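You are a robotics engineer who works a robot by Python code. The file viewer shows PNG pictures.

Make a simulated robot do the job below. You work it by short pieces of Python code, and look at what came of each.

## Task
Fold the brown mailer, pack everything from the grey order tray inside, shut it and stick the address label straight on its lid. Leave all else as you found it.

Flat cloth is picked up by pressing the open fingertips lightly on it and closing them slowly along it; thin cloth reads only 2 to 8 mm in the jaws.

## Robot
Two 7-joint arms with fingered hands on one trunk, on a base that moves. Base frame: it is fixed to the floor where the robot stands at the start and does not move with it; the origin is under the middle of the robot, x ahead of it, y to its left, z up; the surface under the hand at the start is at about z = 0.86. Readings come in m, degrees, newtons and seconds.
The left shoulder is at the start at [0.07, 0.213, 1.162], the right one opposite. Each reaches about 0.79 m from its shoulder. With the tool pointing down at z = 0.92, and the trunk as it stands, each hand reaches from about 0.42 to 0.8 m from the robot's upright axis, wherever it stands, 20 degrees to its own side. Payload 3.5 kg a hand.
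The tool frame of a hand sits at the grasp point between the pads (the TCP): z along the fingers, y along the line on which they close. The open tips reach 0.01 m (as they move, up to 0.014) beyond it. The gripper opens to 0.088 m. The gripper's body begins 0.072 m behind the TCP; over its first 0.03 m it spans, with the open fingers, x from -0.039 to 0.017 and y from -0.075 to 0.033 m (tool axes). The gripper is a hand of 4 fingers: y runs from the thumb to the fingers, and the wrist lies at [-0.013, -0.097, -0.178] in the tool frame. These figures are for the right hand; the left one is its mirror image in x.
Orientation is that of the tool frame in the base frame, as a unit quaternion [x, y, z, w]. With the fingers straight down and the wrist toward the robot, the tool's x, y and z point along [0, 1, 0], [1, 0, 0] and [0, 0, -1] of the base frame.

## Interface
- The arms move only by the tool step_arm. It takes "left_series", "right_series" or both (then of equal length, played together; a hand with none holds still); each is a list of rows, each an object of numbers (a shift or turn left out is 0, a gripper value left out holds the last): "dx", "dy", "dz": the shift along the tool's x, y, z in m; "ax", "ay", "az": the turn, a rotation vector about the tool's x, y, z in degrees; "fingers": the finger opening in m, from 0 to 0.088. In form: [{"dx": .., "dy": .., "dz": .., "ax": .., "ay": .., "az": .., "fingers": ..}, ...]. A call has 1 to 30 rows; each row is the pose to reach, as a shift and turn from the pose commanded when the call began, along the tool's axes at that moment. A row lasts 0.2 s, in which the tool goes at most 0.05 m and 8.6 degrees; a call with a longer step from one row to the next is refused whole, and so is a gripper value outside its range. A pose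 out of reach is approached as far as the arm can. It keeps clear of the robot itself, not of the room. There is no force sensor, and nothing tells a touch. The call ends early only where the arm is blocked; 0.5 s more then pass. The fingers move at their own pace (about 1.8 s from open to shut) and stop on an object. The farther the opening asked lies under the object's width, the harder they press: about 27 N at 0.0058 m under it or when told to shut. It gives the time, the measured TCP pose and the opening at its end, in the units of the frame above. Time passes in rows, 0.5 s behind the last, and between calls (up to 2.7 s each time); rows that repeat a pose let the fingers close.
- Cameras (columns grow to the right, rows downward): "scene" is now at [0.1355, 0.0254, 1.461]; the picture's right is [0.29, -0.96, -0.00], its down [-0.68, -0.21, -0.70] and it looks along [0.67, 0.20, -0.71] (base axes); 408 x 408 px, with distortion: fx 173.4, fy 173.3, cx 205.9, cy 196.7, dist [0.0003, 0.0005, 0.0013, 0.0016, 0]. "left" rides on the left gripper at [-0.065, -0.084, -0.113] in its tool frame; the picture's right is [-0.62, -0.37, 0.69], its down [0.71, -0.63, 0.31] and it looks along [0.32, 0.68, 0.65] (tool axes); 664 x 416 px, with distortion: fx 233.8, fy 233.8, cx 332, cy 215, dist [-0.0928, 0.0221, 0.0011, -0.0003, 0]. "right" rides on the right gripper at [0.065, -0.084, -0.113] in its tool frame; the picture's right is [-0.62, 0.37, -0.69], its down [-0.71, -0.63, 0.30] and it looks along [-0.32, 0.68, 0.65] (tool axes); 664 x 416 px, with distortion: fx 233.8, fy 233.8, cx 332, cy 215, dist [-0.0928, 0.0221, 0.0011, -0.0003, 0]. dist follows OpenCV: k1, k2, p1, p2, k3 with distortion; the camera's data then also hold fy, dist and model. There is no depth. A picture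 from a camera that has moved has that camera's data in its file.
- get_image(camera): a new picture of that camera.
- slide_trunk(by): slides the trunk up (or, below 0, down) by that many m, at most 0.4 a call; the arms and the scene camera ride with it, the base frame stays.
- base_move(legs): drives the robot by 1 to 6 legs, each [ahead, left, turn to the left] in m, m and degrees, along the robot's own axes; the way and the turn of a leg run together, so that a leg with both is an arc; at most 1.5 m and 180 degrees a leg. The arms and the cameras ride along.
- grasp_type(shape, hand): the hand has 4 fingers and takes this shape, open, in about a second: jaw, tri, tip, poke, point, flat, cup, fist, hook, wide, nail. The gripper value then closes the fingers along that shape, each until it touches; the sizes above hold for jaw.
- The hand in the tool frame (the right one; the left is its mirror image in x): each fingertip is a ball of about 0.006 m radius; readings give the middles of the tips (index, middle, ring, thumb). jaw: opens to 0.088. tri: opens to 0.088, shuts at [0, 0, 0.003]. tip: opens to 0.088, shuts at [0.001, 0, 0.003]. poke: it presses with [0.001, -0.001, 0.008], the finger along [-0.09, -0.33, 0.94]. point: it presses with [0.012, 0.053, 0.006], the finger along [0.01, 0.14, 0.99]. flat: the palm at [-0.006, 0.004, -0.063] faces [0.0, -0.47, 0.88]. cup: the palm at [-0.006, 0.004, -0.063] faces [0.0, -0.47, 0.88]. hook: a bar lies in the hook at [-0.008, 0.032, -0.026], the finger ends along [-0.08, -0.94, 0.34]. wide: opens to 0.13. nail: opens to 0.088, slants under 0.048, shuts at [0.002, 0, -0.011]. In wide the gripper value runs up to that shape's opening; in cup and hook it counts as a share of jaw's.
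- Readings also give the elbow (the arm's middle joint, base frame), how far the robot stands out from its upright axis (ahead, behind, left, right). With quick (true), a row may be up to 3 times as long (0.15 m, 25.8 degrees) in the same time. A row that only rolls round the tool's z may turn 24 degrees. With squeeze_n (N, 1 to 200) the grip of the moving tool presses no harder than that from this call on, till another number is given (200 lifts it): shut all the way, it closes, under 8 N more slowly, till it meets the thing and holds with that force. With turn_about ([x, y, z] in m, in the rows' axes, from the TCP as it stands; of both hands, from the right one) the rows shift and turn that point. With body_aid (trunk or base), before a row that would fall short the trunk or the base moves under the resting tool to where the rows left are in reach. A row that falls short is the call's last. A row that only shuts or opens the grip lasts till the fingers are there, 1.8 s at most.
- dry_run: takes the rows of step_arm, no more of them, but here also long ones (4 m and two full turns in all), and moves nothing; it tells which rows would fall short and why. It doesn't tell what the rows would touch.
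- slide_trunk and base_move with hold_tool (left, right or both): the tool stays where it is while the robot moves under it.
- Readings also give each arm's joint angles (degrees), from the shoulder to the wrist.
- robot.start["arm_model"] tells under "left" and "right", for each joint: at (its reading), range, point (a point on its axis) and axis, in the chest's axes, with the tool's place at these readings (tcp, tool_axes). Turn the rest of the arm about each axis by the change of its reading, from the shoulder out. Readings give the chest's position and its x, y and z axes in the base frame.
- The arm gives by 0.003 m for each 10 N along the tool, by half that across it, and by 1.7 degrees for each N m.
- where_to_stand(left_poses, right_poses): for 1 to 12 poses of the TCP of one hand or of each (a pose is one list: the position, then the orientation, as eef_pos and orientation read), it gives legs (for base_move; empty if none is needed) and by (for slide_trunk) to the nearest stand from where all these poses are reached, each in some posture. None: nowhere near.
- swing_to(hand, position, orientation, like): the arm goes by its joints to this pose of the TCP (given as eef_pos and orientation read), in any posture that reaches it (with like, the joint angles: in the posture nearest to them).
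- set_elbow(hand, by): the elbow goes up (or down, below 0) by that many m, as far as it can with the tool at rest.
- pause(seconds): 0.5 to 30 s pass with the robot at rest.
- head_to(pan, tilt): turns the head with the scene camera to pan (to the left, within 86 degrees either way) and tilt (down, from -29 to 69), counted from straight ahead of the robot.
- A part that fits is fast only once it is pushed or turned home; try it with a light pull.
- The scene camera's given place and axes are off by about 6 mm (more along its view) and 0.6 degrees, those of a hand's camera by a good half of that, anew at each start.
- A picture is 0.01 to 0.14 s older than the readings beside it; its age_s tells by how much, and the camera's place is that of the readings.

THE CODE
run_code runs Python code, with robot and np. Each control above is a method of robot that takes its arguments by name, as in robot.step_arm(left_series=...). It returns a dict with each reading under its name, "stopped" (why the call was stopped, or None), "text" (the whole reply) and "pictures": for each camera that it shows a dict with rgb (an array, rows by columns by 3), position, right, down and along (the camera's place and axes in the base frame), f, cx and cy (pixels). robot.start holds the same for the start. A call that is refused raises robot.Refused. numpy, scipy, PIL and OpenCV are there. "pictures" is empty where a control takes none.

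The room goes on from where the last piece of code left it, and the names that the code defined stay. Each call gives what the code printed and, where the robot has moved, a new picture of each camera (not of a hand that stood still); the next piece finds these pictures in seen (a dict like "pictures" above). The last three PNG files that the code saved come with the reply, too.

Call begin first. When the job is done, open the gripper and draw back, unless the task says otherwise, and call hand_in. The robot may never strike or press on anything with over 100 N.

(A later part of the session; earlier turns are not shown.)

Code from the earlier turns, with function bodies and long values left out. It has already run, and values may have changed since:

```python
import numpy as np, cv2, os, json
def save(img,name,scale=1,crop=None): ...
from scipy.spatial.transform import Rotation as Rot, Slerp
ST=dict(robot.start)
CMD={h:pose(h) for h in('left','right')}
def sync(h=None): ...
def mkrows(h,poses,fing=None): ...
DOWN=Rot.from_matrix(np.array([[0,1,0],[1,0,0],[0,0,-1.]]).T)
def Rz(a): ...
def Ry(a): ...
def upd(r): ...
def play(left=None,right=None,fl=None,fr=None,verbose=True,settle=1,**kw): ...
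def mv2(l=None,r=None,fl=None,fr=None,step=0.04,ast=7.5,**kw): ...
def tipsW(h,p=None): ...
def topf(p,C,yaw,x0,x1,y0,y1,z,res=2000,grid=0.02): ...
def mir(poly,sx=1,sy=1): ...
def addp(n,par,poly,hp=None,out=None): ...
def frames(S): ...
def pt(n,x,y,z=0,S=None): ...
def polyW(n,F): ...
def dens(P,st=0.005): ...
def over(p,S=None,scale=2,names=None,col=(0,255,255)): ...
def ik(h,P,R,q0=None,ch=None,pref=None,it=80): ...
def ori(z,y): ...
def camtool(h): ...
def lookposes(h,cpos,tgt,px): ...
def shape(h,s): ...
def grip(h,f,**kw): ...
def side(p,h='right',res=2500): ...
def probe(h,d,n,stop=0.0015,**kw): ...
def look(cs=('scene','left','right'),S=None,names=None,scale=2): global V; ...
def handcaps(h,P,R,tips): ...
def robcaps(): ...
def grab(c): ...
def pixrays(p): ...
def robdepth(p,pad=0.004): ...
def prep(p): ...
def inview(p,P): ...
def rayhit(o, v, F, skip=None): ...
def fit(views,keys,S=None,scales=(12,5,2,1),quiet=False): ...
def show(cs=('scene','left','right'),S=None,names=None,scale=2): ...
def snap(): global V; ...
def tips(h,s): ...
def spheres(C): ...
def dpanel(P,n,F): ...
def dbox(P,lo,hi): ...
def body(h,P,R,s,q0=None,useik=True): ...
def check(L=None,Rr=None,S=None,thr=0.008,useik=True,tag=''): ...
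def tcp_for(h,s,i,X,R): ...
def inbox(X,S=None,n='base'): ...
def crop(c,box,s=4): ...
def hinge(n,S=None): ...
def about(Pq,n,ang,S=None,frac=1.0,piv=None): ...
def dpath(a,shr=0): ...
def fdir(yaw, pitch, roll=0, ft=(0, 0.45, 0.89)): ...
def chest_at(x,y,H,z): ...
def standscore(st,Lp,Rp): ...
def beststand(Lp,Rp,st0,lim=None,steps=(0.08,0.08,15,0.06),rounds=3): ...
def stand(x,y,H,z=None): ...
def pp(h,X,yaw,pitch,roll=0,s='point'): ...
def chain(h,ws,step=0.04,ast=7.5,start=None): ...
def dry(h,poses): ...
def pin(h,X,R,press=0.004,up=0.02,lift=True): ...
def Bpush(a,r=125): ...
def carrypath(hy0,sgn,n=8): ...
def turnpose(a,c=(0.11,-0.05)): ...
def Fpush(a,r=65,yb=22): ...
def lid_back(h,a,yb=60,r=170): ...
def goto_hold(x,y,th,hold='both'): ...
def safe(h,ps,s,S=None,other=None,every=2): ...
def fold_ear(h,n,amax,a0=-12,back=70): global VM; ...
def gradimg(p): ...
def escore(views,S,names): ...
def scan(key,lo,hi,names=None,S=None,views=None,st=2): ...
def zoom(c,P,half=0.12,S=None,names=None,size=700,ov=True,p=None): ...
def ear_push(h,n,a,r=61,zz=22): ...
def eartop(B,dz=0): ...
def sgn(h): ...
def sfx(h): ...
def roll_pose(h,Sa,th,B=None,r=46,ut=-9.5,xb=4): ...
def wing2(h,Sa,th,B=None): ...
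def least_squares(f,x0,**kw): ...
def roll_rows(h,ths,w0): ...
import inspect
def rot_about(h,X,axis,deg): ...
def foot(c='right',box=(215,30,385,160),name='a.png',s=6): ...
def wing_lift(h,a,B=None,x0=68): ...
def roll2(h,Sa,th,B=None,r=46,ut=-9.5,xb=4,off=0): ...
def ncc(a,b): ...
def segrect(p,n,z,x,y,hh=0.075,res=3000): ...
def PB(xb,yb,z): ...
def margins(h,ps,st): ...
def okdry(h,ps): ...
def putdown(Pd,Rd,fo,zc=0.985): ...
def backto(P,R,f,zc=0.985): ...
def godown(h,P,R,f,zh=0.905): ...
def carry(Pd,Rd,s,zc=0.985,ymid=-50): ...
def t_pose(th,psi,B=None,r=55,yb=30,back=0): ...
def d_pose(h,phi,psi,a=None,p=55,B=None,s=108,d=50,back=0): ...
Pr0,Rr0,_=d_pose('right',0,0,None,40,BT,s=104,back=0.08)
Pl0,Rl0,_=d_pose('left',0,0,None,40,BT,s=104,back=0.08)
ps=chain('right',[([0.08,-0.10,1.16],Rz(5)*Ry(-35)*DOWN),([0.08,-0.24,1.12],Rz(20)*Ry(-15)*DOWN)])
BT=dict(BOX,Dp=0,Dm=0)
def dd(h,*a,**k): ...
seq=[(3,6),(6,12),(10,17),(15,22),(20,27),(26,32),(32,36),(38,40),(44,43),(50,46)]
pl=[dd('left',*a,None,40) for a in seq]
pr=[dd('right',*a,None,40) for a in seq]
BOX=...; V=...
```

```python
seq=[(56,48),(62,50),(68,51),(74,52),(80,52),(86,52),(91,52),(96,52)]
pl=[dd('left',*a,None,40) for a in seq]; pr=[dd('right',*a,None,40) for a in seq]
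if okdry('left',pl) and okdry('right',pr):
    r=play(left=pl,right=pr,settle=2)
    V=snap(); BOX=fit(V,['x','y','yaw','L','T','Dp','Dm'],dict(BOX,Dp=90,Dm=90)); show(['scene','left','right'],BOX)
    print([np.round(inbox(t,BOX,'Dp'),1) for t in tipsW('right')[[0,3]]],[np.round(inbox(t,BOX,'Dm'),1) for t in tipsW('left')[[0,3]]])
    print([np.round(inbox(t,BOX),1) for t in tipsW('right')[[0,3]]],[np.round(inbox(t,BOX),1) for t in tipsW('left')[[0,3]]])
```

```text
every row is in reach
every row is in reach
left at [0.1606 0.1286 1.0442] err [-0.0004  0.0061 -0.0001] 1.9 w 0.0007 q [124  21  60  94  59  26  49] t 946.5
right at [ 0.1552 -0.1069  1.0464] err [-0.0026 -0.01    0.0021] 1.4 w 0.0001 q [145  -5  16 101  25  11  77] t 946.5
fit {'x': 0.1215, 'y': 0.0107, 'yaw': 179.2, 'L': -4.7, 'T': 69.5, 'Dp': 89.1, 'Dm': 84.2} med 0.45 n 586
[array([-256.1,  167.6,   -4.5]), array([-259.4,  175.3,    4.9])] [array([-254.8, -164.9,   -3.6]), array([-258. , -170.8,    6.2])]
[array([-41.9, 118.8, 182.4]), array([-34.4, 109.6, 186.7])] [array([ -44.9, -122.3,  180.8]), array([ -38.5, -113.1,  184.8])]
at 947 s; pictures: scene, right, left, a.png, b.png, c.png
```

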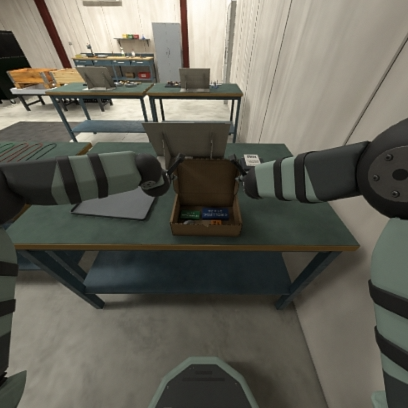

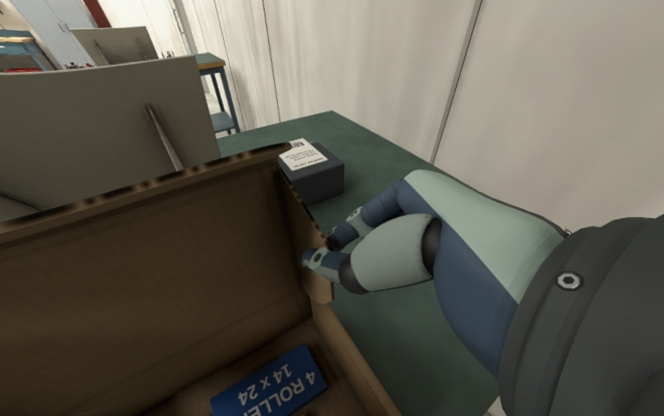

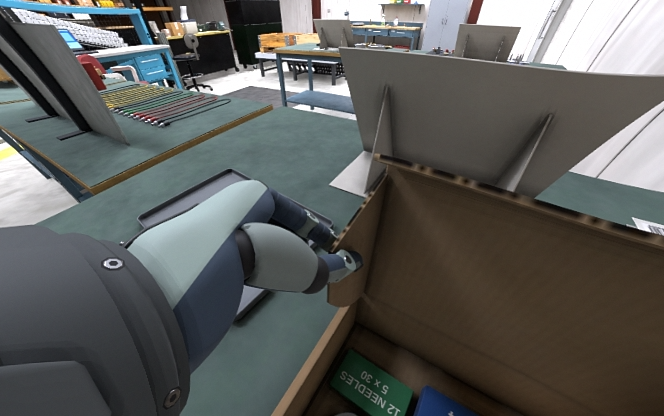

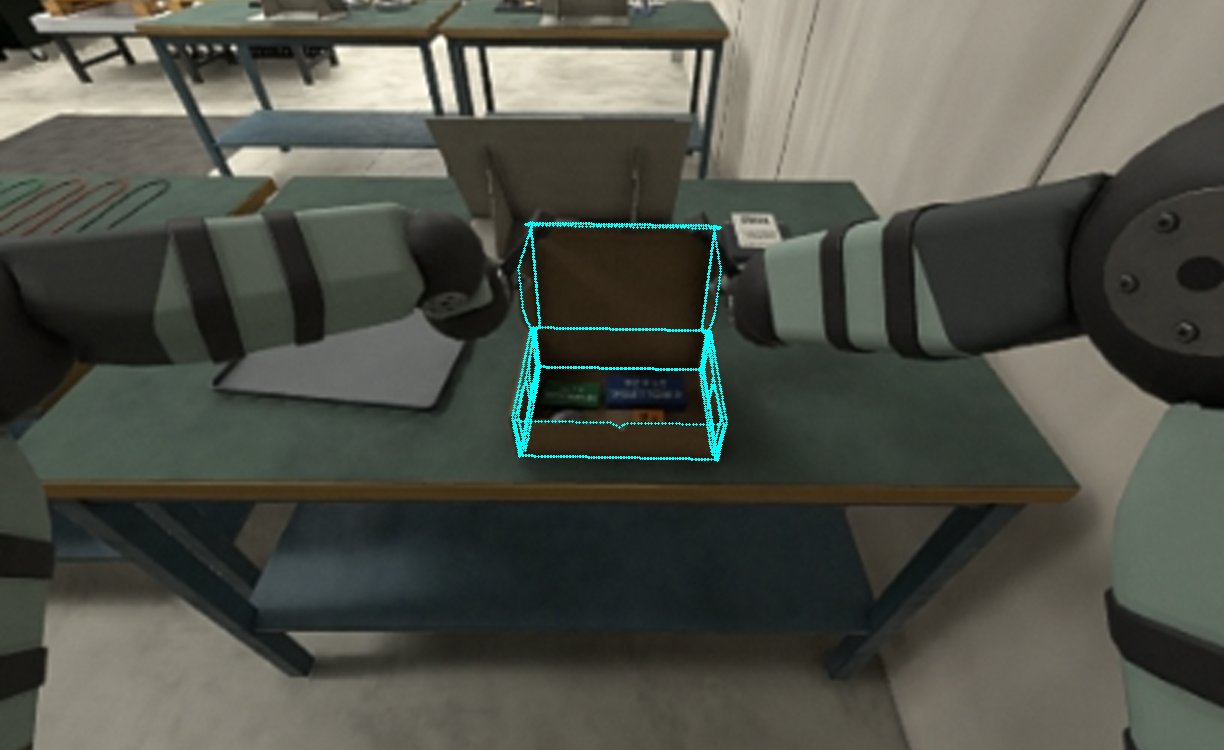

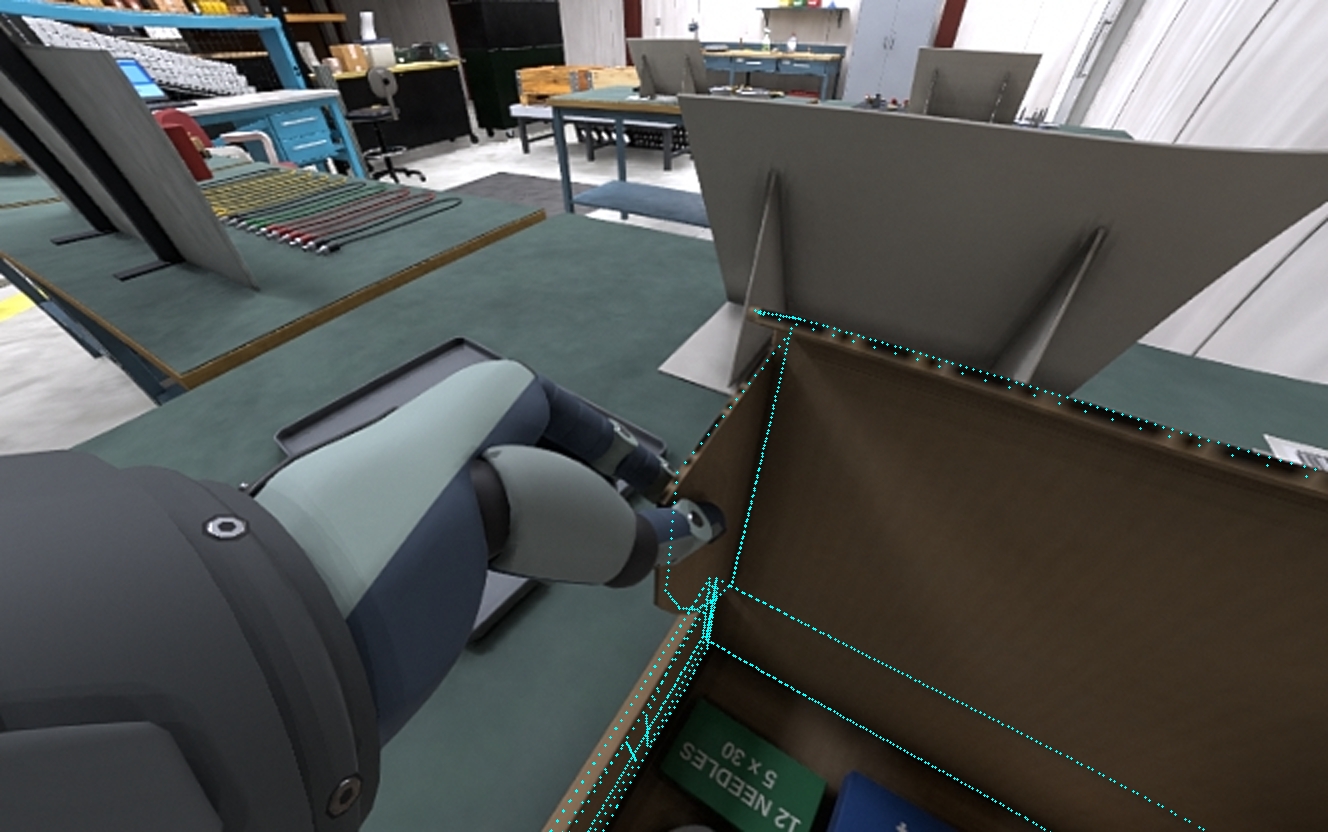

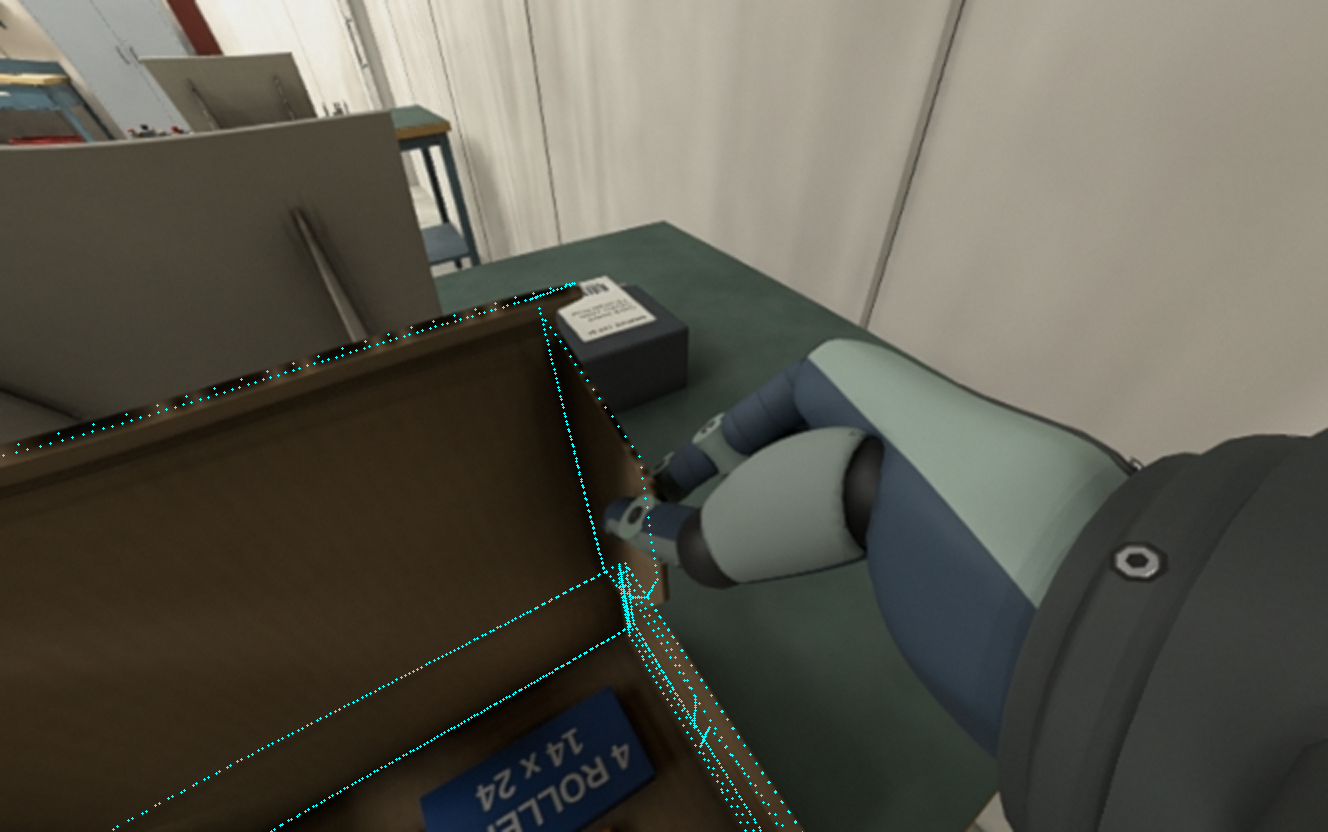

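```python
BT.update(x=0.1228,y=0.0122,yaw=179.1)
def d2(h,phi,psi,a,p,d=54): return d_pose(h,phi,psi,a,p,BT,s=103,d=d)[:2]
seq=[(100,54,93,40),(104,56,91,41),(106,57,88,42),(106,57,85,44),(106,57,82,45)]
pl=[d2('left',*a) for a in seq]; pr=[d2('right',*a) for a in seq]
check((*pl[-1],'tipc'),(*pr[-1],'tipc'),dict(BT,Dp=95,Dm=95,L=10.5),useik=False)
if okdry('left',pl) and okdry('right',pr):
    r=play(left=pl,right=pr,settle=2)
    V=snap(); BOX=fit(V,['x','y','yaw','L','T','Dp','Dm'],dict(BOX,Dp=93,Dm=93,L=9,T=63))
    show(['left','right'],BOX)
    print([np.round(inbox(t,BOX),1) for t in tipsW('right')[[0,3]]],[np.round(inbox(t,BOX),1) for t in tipsW('left')[[0,3]]])
    save(np.hstack([zoom(c,pt('base',-55,s*115,85),0.05,BOX,ov=False,size=600) for c,s in (('left',-1),('right',1))]),'c.png')
```

```text
L i2-Dm:-7 t2-Dm:7 | R i2-Dp:-7 t2-Dp:7 | hh cam-cam:47
every row is in reach
every row is in reach
left at [0.1399 0.1183 1.0357] err [0.0005 0.0066 0.0026] 1.7 w 0.0009 q [122  16  61  99  71  37  66] t 948.3
right at [ 0.1344 -0.0976  1.0365] err [-0.0019 -0.0098  0.0034] 1.6 w 0.0001 q [144 -11  22 106  39  18  90] t 948.3
fit {'x': 0.1191, 'y': 0.0096, 'yaw': 177.6, 'L': 8.5, 'T': 64.8, 'Dp': 100.1, 'Dm': 92.1} med 0.5 n 497
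[array([-26.3, 110. , 174.4]), array([-18.5,  98.6, 175.2])] [array([ -24.1, -115.1,  172.9]), array([ -16.8, -103.8,  175.6])]
at 948 s; pictures: scene, right, left, a.png, b.png, c.png
```

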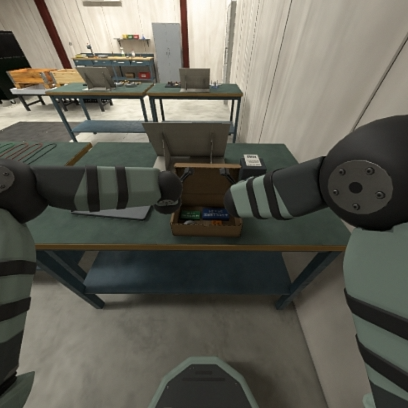

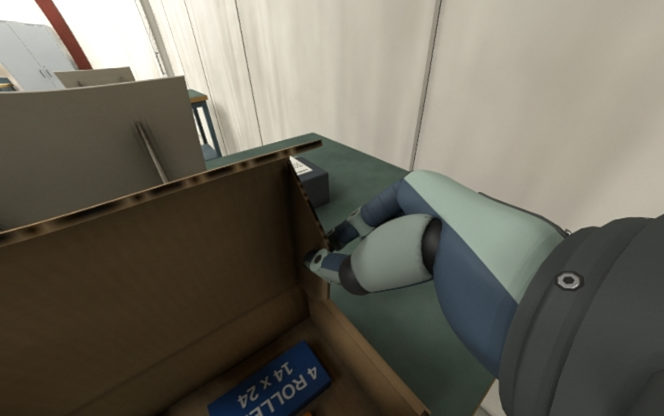

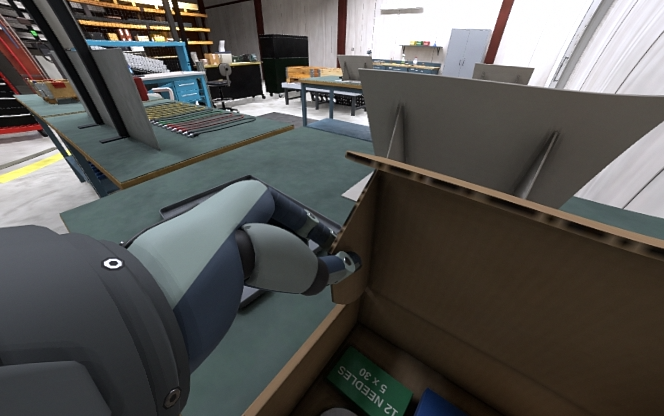

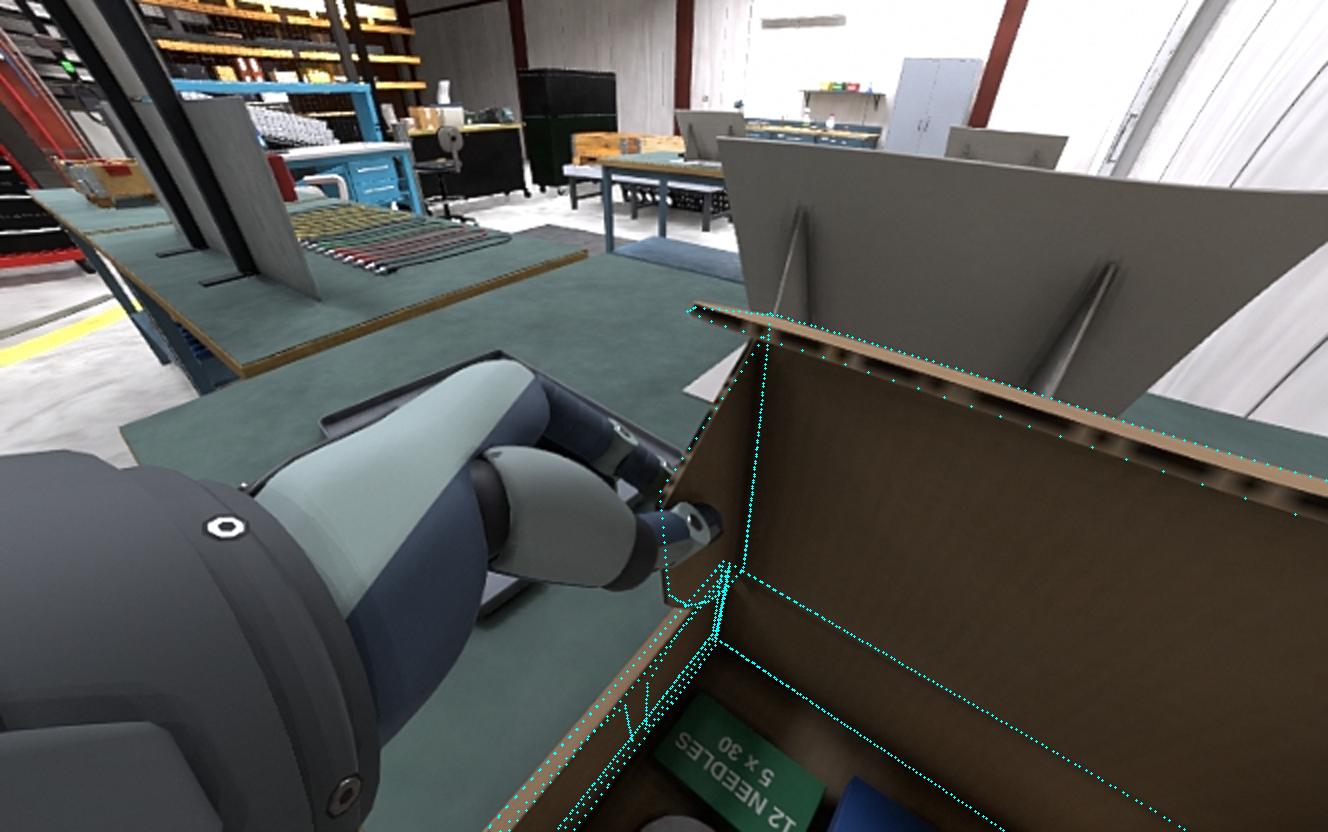

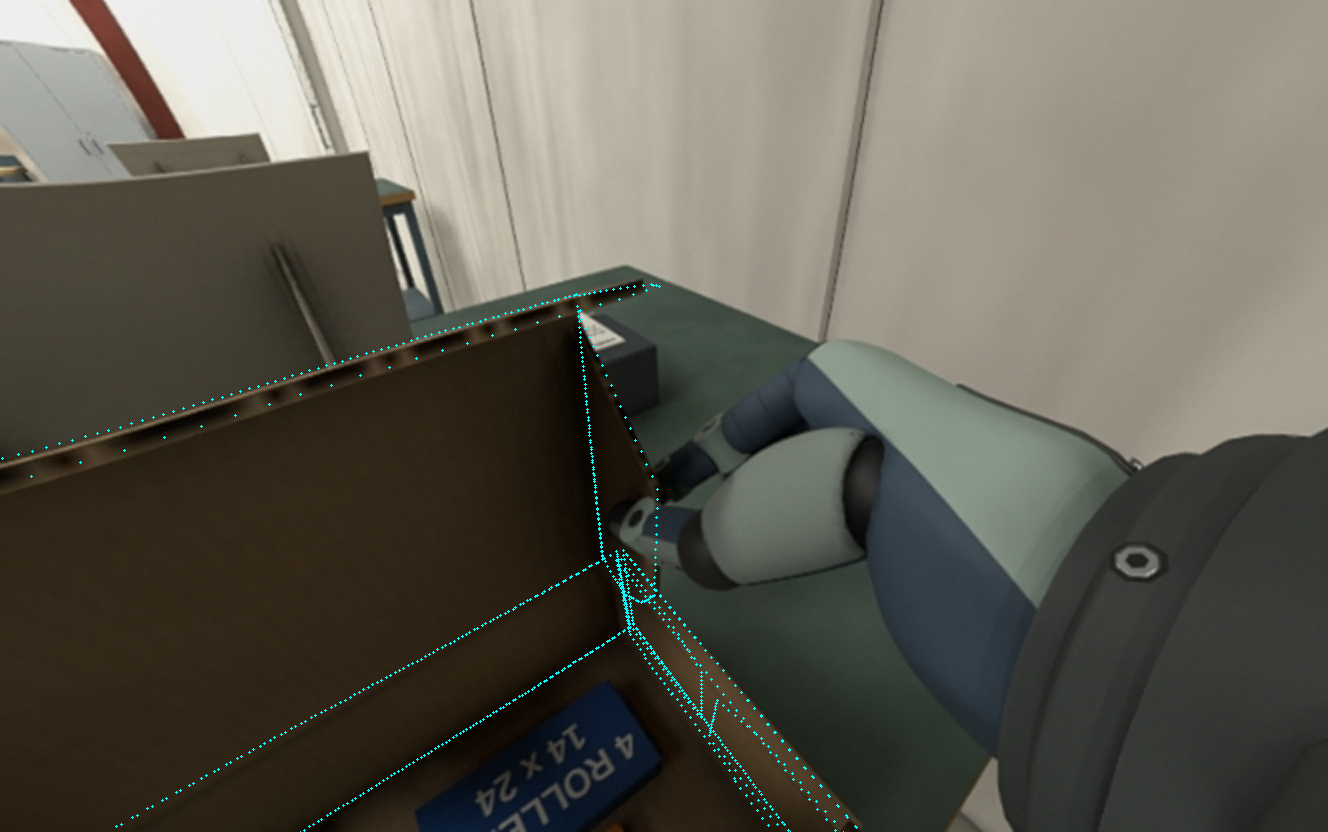

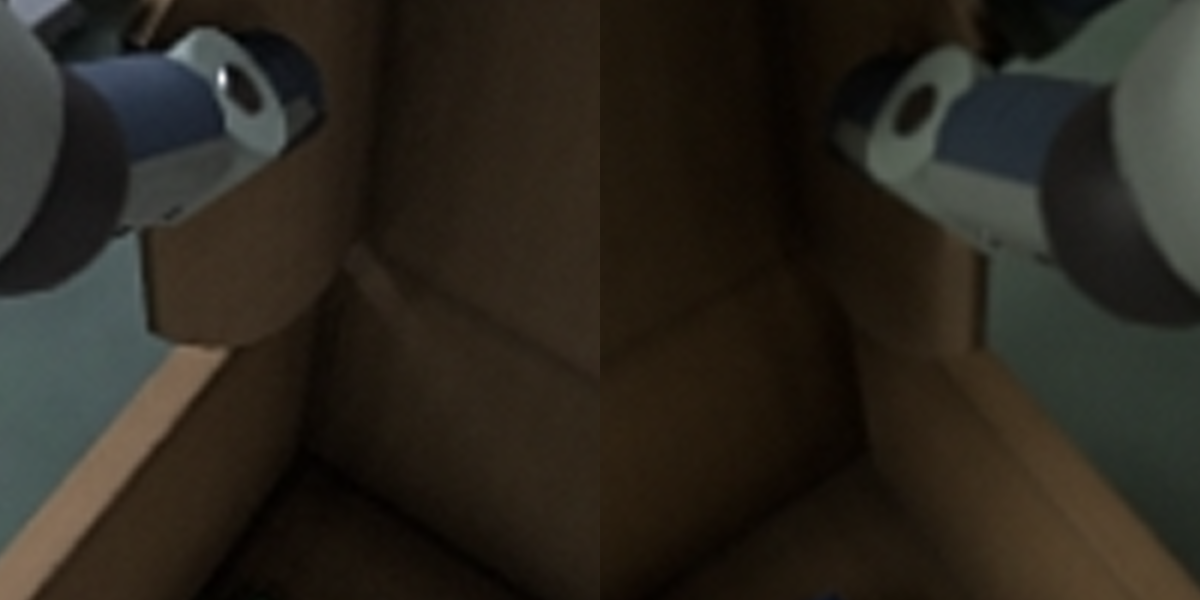

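```python
seq=[(106,56,78,47),(106,56,74,49),(105,55,70,51),(105,54,66,53)]
pl=[d2('left',*a) for a in seq]; pr=[d2('right',*a) for a in seq]
print(ST['right_joint angles'])
if okdry('left',pl) and okdry('right',pr):
    r=play(left=pl,right=pr,settle=2)
    V=snap(); BOX=fit(V,['x','y','yaw','L','T','Dp','Dm'],dict(BOX,L=24))
    show(['left','right'],BOX)
    print([np.round(inbox(t,BOX),1) for t in tipsW('right')[[0,3]]],[np.round(inbox(t,BOX),1) for t in tipsW('left')[[0,3]]])
    def bright(im,g=0.6,k=1.3): return np.clip((im/255.)**g*255*k,0,255)
    save(bright(np.hstack([zoom(c,pt('base',-45,s*115,80),0.05,BOX,ov=False,size=600) for c,s in (('left',-1),('right',1))])),'c.png')
```

```text
[144.2, -10.8, 21.6, 106.1, 39.1, 18.5, 90.3]
every row is in reach
every row is in reach
left at [0.1153 0.1185 1.0153] err [0.     0.0056 0.0044] 1.5 w 0.0014 q [122   8  51 108  77  49  85] t 949.6
right at [ 0.1093 -0.0961  1.016 ] err [-0.0029 -0.0078  0.0051] 1.8 w 0.0001 q [137 -14  26 113  57  35 103] t 949.6
fit {'x': 0.1191, 'y': 0.0103, 'yaw': 178.4, 'L': 22.8, 'T': 65.6, 'Dp': 100.0, 'Dm': 93.8} med 0.69 n 388
[array([  0.2, 110. , 155.3]), array([  7.6,  99.7, 153.7])] [array([  -1.5, -113.8,  154.7]), array([   7.5, -102.7,  154.5])]
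at 950 s; pictures: scene, right, left, a.png, b.png, c.png
```

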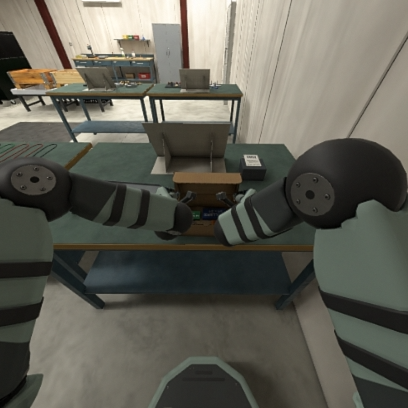

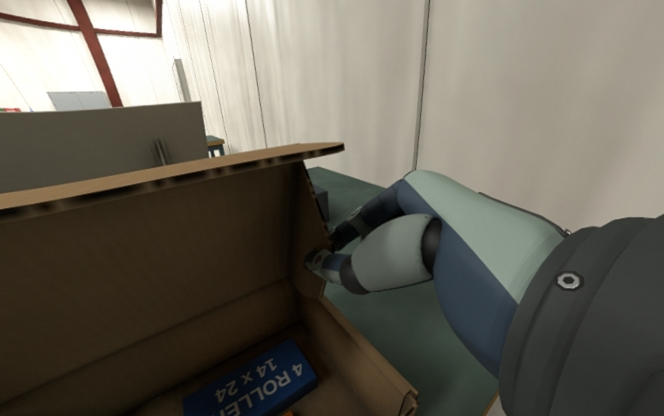

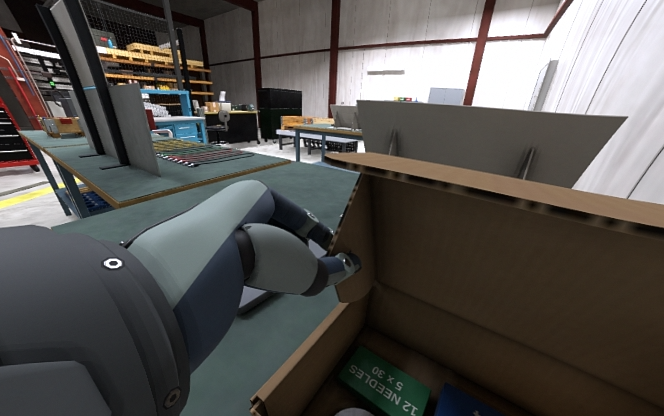

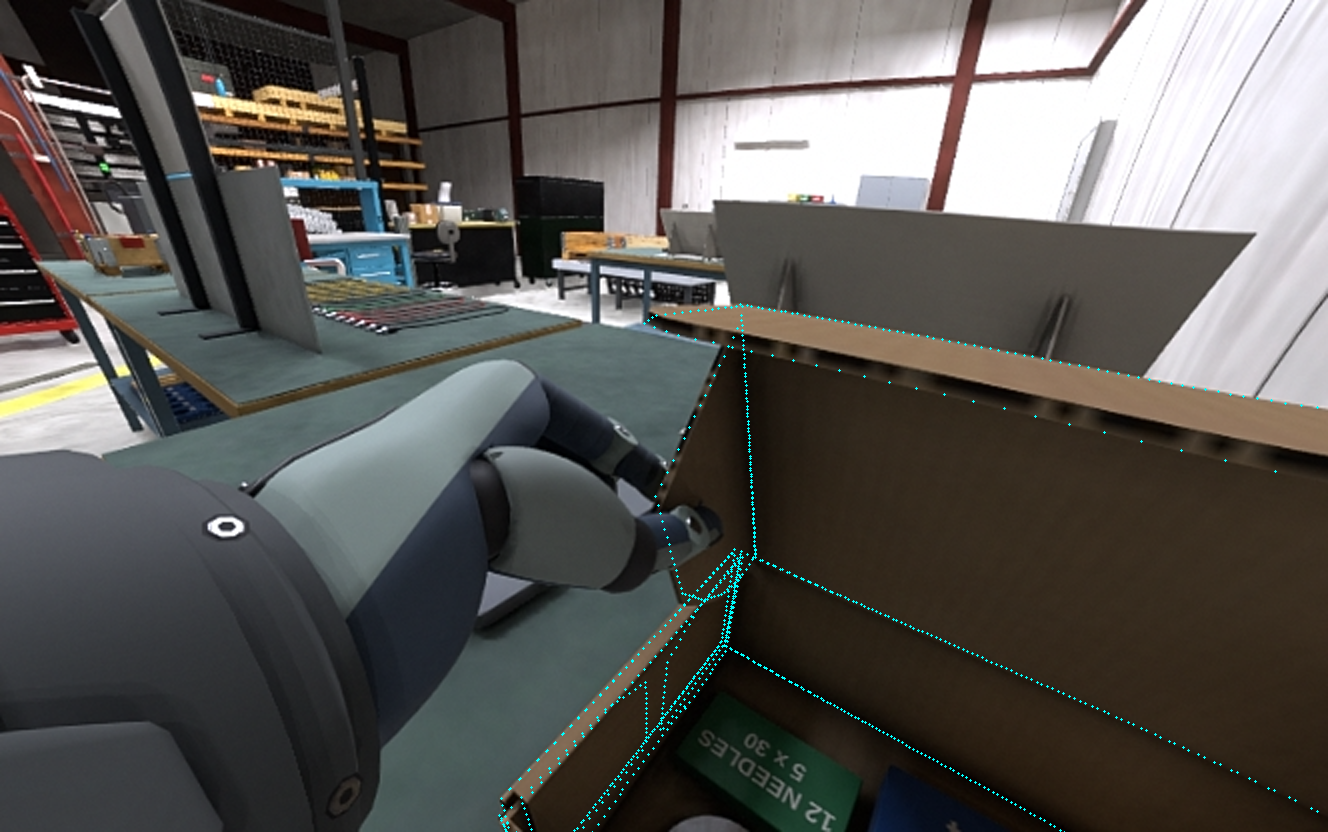

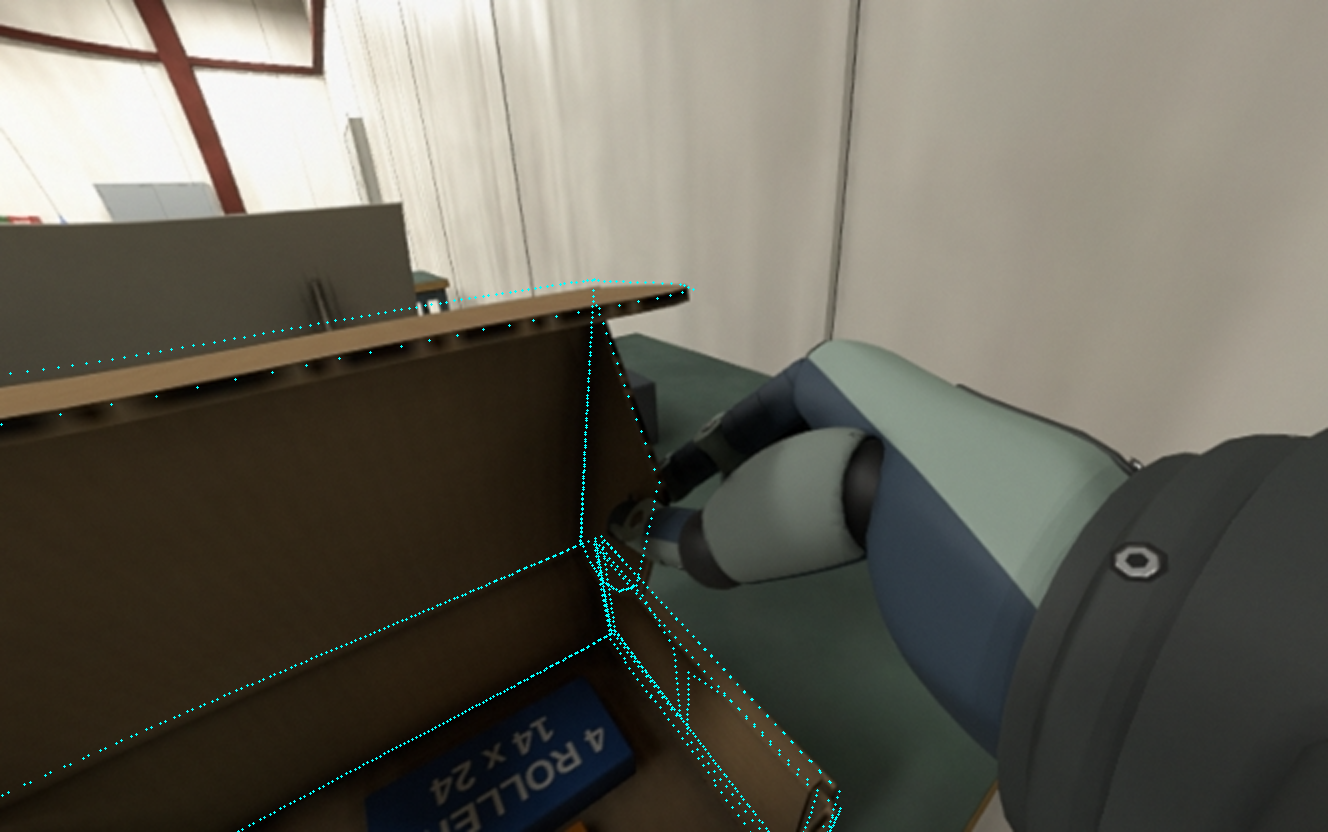

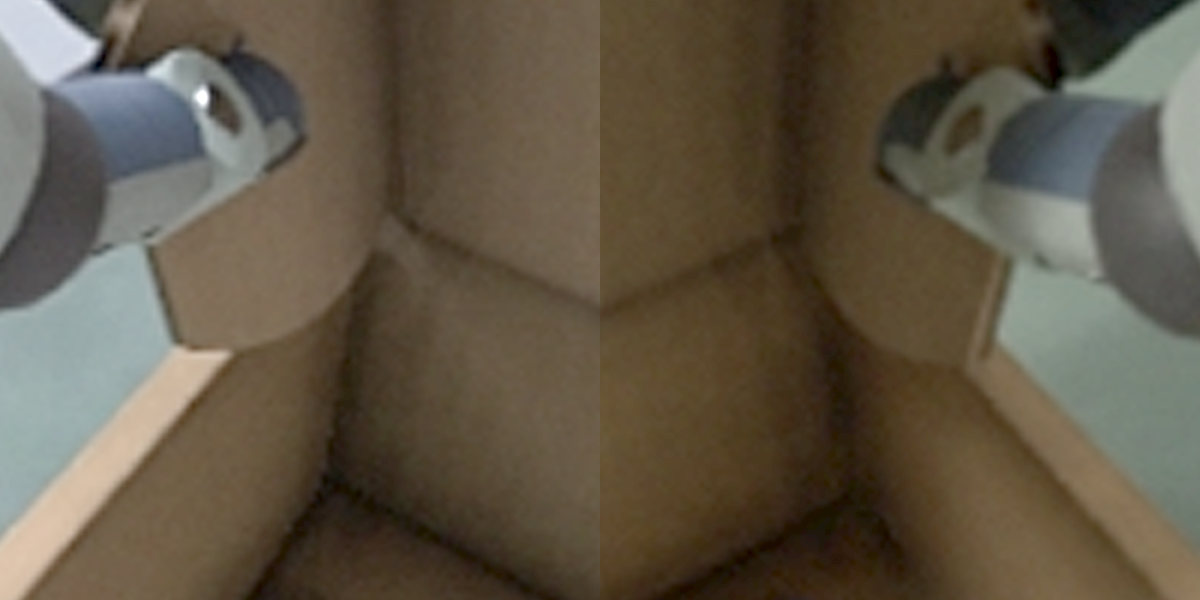

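```python
BT.update(x=0.1205,y=0.0115,yaw=178.8)
seq=[(105,52,62,56),(105,50,58,60),(105,48,54,63),(105,47,50,66)]
pl=[d2('left',*a) for a in seq]; pr=[d2('right',*a) for a in seq]
check((*pl[-1],'tipc'),(*pr[-1],'tipc'),dict(BT,Dp=96,Dm=96,L=39,T=65),useik=True)
if okdry('left',pl) and okdry('right',pr):
    r=play(left=pl,right=pr,settle=2)
    V=snap(); BOX=fit(V,['x','y','yaw','L','T'],dict(BOX,L=39,Dp=95,Dm=92))
    show(['left','right'],BOX)
    print([np.round(inbox(t,BOX),1) for t in tipsW('right')[[0,3]]],[np.round(inbox(t,BOX),1) for t in tipsW('left')[[0,3]]])
    save(bright(np.hstack([zoom(c,pt('base',-25,s*115,80),0.05,BOX,ov=False,size=600) for c,s in (('left',-1),('right',1))])),'c.png')
```

```text
L q[123, -14, 31, 109, 79, 49, 106]  m5 i1-Dm:7 i2-Dm:-7 t2-Dm:4 | R q[125, -19, 26, 111, 77, 44, 113]  m4 i1-Dp:7 i2-Dp:-7 t2-Dp:4 | hh fore-fore:-31
every row is in reach
every row is in reach
MSG ['left hand out of reach, approached as far as the arm can: row 3 (row 3: the arm would meet the other arm; short by 0.007 m and 3.0 degrees)']
STOPPED: None
left err (array([0.0065, 0.0043, 0.015 ]), np.float64(5.256327964302743))
right err (array([ 0.0017, -0.0079,  0.0147]), np.float64(2.517834547075268))
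left at [0.1033 0.1167 0.9983] err [0. 0. 0.] 0.0 w 0.0013 q [121   1  44 110  83  52  94] t 950.8
right at [ 0.0943 -0.0962  0.998 ] err [0. 0. 0.] 0.0 w 0.0001 q [130 -18  26 114  73  42 112] t 950.8
fit {'x': 0.1196, 'y': 0.011, 'yaw': 178.2, 'L': 34.7, 'T': 63.1} med 0.53 n 371
[array([ 15.5, 110.9, 138.3]), array([ 23. , 101.3, 134.7])] [array([  11.2, -110.6,  138.6]), array([  20.3, -101.9,  134.2])]
at 951 s; pictures: scene, right, left, a.png, b.png, c.png
```

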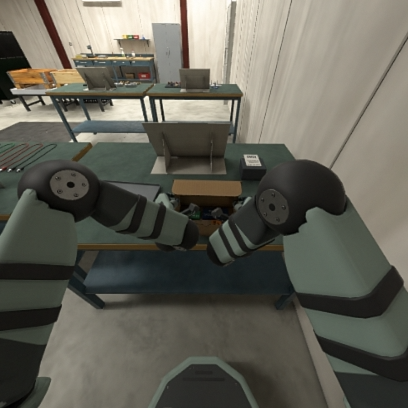

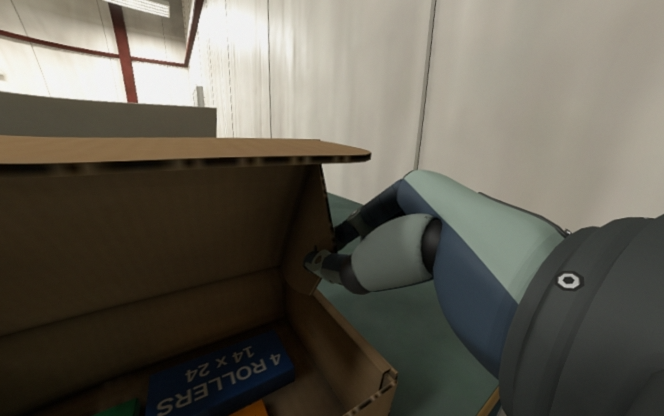

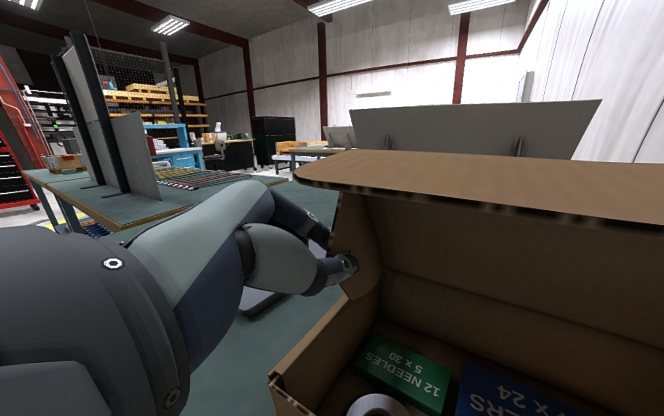

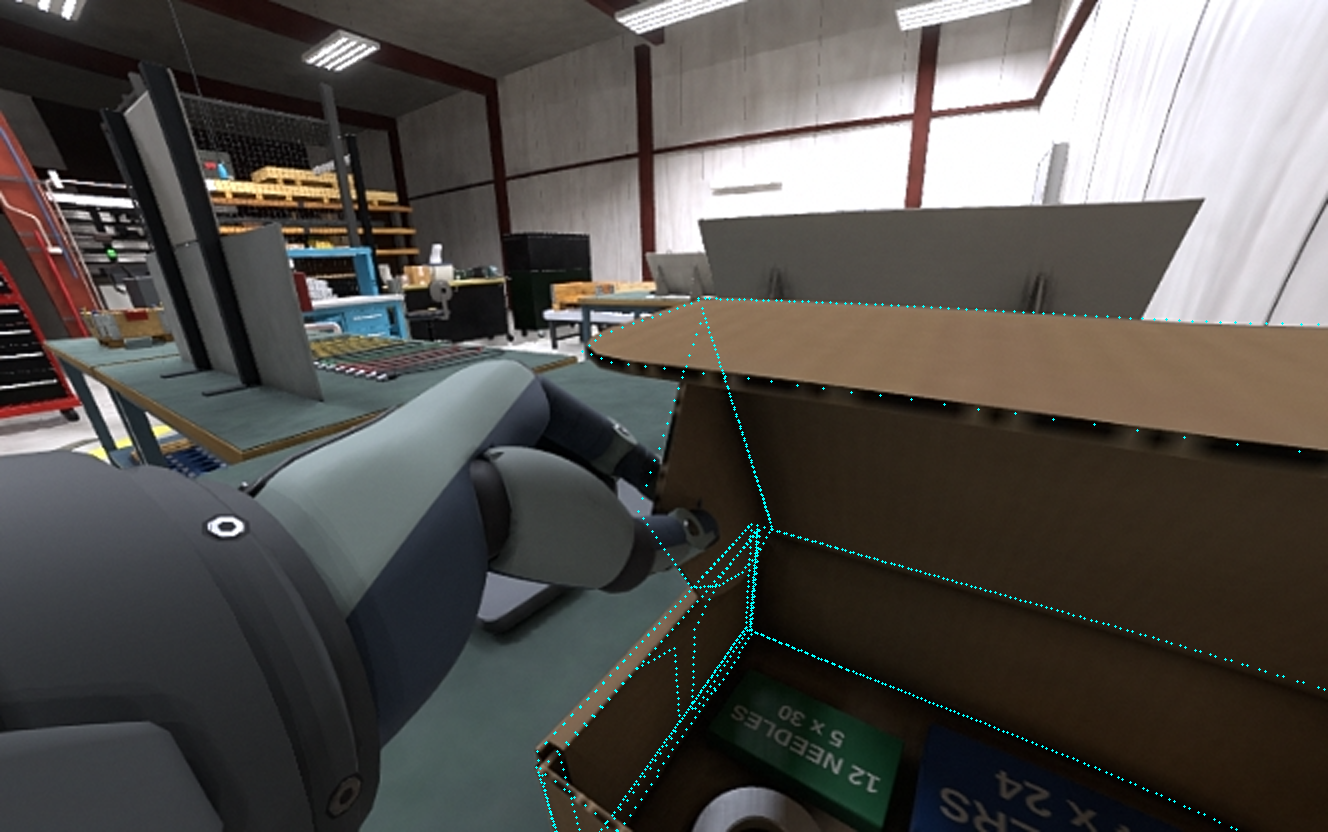

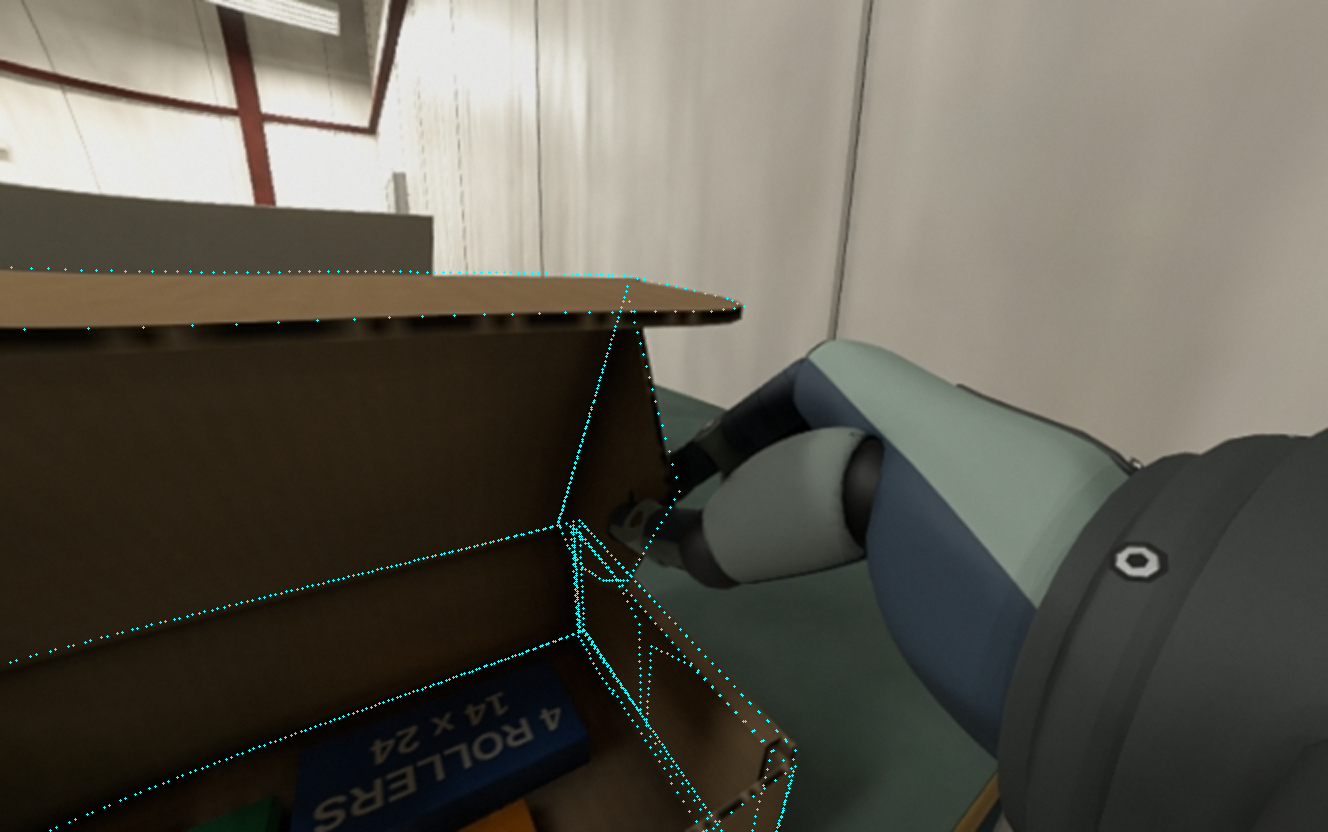

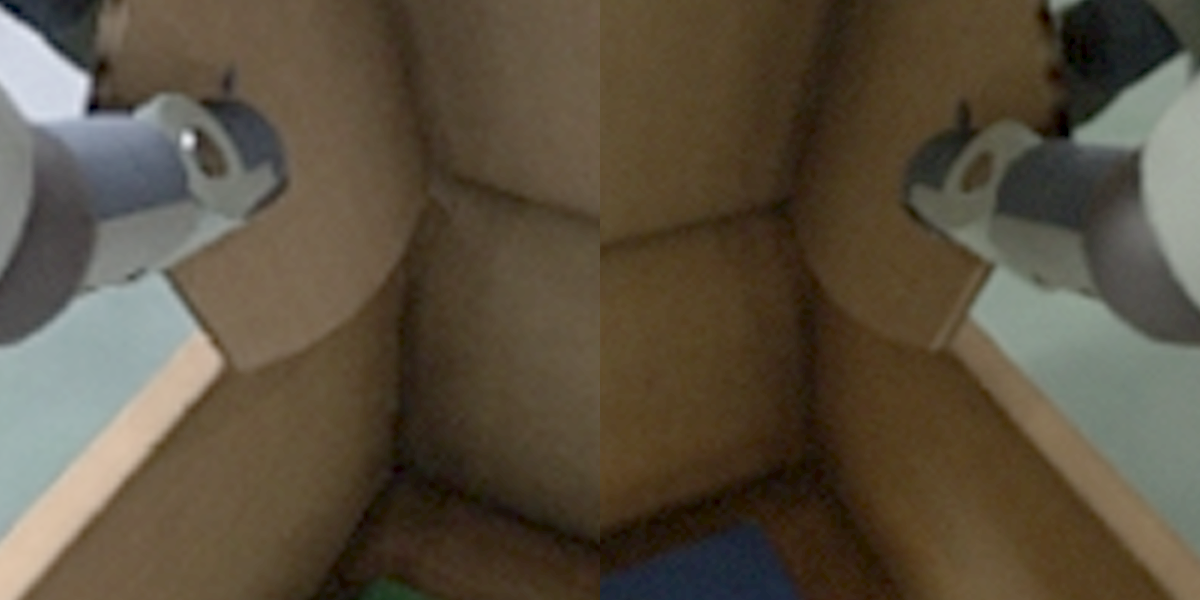

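```python
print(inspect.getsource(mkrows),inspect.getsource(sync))
Pl,Rl=CMD['left']; Pr,Rr_=CMD['right']
r=mv2(l=(Pl+[0,0.014,0],None),r=(Pr+[0,-0.015,0],None),step=0.004,settle=2,squeeze_n=10)
V=snap(); BOX=fit(V,['x','y','yaw','L','T'],dict(BOX,Dp=88,Dm=88))
print([np.round(inbox(t,BOX),1) for t in tipsW('right')[[0,3]]],[np.round(inbox(t,BOX),1) for t in tipsW('left')[[0,3]]])
save(bright(np.hstack([zoom(c,pt('base',-25,s*115,80),0.05,BOX,ov=False,size=600) for c,s in (('left',-1),('right',1))])),'a.png')
def ridge(a,th,B=None,yb=10,sf=35,r=42,offf=0,offt=0):
    B=B or BOX; S=dict(B,L=180-a-B['B'],T=th)
    Xf=pt('L',-(310-sf),yb,-7.5-offf,S); Xt=pt('T',-(310+r),yb,-7.5-offt,S)
    y=Xf-Xt; w=np.linalg.norm(y)-0.012; y/=np.linalg.norm(y); x=Rz(B['yaw']-180).apply([0,1,0]); z=np.cross(x,y)
    R=Rot.from_matrix(np.c_[x,y,z]); return (Xf+Xt)/2-0.003*z,R,w,S
for a in [(58,63),(50,75),(42,90),(34,106),(21,104)]:
    P,R,w,S=ridge(*a); check(None,(P,R,w),S,tag=f'{a} w{w:.3f} pitch{np.degrees(np.arcsin(R.apply([0,1,0])[2])):.0f} {P}')
```

```text
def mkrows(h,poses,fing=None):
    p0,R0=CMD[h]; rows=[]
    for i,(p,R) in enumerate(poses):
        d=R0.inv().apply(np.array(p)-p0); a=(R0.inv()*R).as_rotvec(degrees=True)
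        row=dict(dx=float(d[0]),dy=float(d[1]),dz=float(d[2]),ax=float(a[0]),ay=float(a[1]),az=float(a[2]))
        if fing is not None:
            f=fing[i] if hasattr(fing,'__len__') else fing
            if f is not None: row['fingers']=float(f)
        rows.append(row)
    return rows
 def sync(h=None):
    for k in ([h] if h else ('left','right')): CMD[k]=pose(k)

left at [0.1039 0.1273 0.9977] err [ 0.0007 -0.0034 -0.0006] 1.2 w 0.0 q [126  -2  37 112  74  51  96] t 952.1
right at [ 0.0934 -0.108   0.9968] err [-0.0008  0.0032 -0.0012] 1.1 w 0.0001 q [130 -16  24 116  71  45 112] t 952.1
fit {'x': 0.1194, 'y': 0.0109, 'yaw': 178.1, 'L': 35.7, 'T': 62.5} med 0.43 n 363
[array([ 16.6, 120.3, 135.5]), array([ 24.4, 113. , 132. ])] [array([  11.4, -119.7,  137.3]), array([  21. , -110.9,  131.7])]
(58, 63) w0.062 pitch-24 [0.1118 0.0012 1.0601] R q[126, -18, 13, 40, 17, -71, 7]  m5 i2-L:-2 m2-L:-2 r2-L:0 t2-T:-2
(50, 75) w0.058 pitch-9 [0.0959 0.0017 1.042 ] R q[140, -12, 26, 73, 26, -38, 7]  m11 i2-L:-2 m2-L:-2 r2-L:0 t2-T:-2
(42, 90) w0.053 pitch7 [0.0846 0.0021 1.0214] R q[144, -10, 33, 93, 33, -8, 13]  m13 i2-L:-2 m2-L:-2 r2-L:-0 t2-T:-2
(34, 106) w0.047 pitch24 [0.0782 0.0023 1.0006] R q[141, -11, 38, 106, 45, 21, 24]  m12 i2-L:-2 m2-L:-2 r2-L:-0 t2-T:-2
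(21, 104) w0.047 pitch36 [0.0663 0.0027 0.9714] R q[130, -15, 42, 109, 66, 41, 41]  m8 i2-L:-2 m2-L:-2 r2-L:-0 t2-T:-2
at 952 s; pictures: scene, right, left, a.png
```

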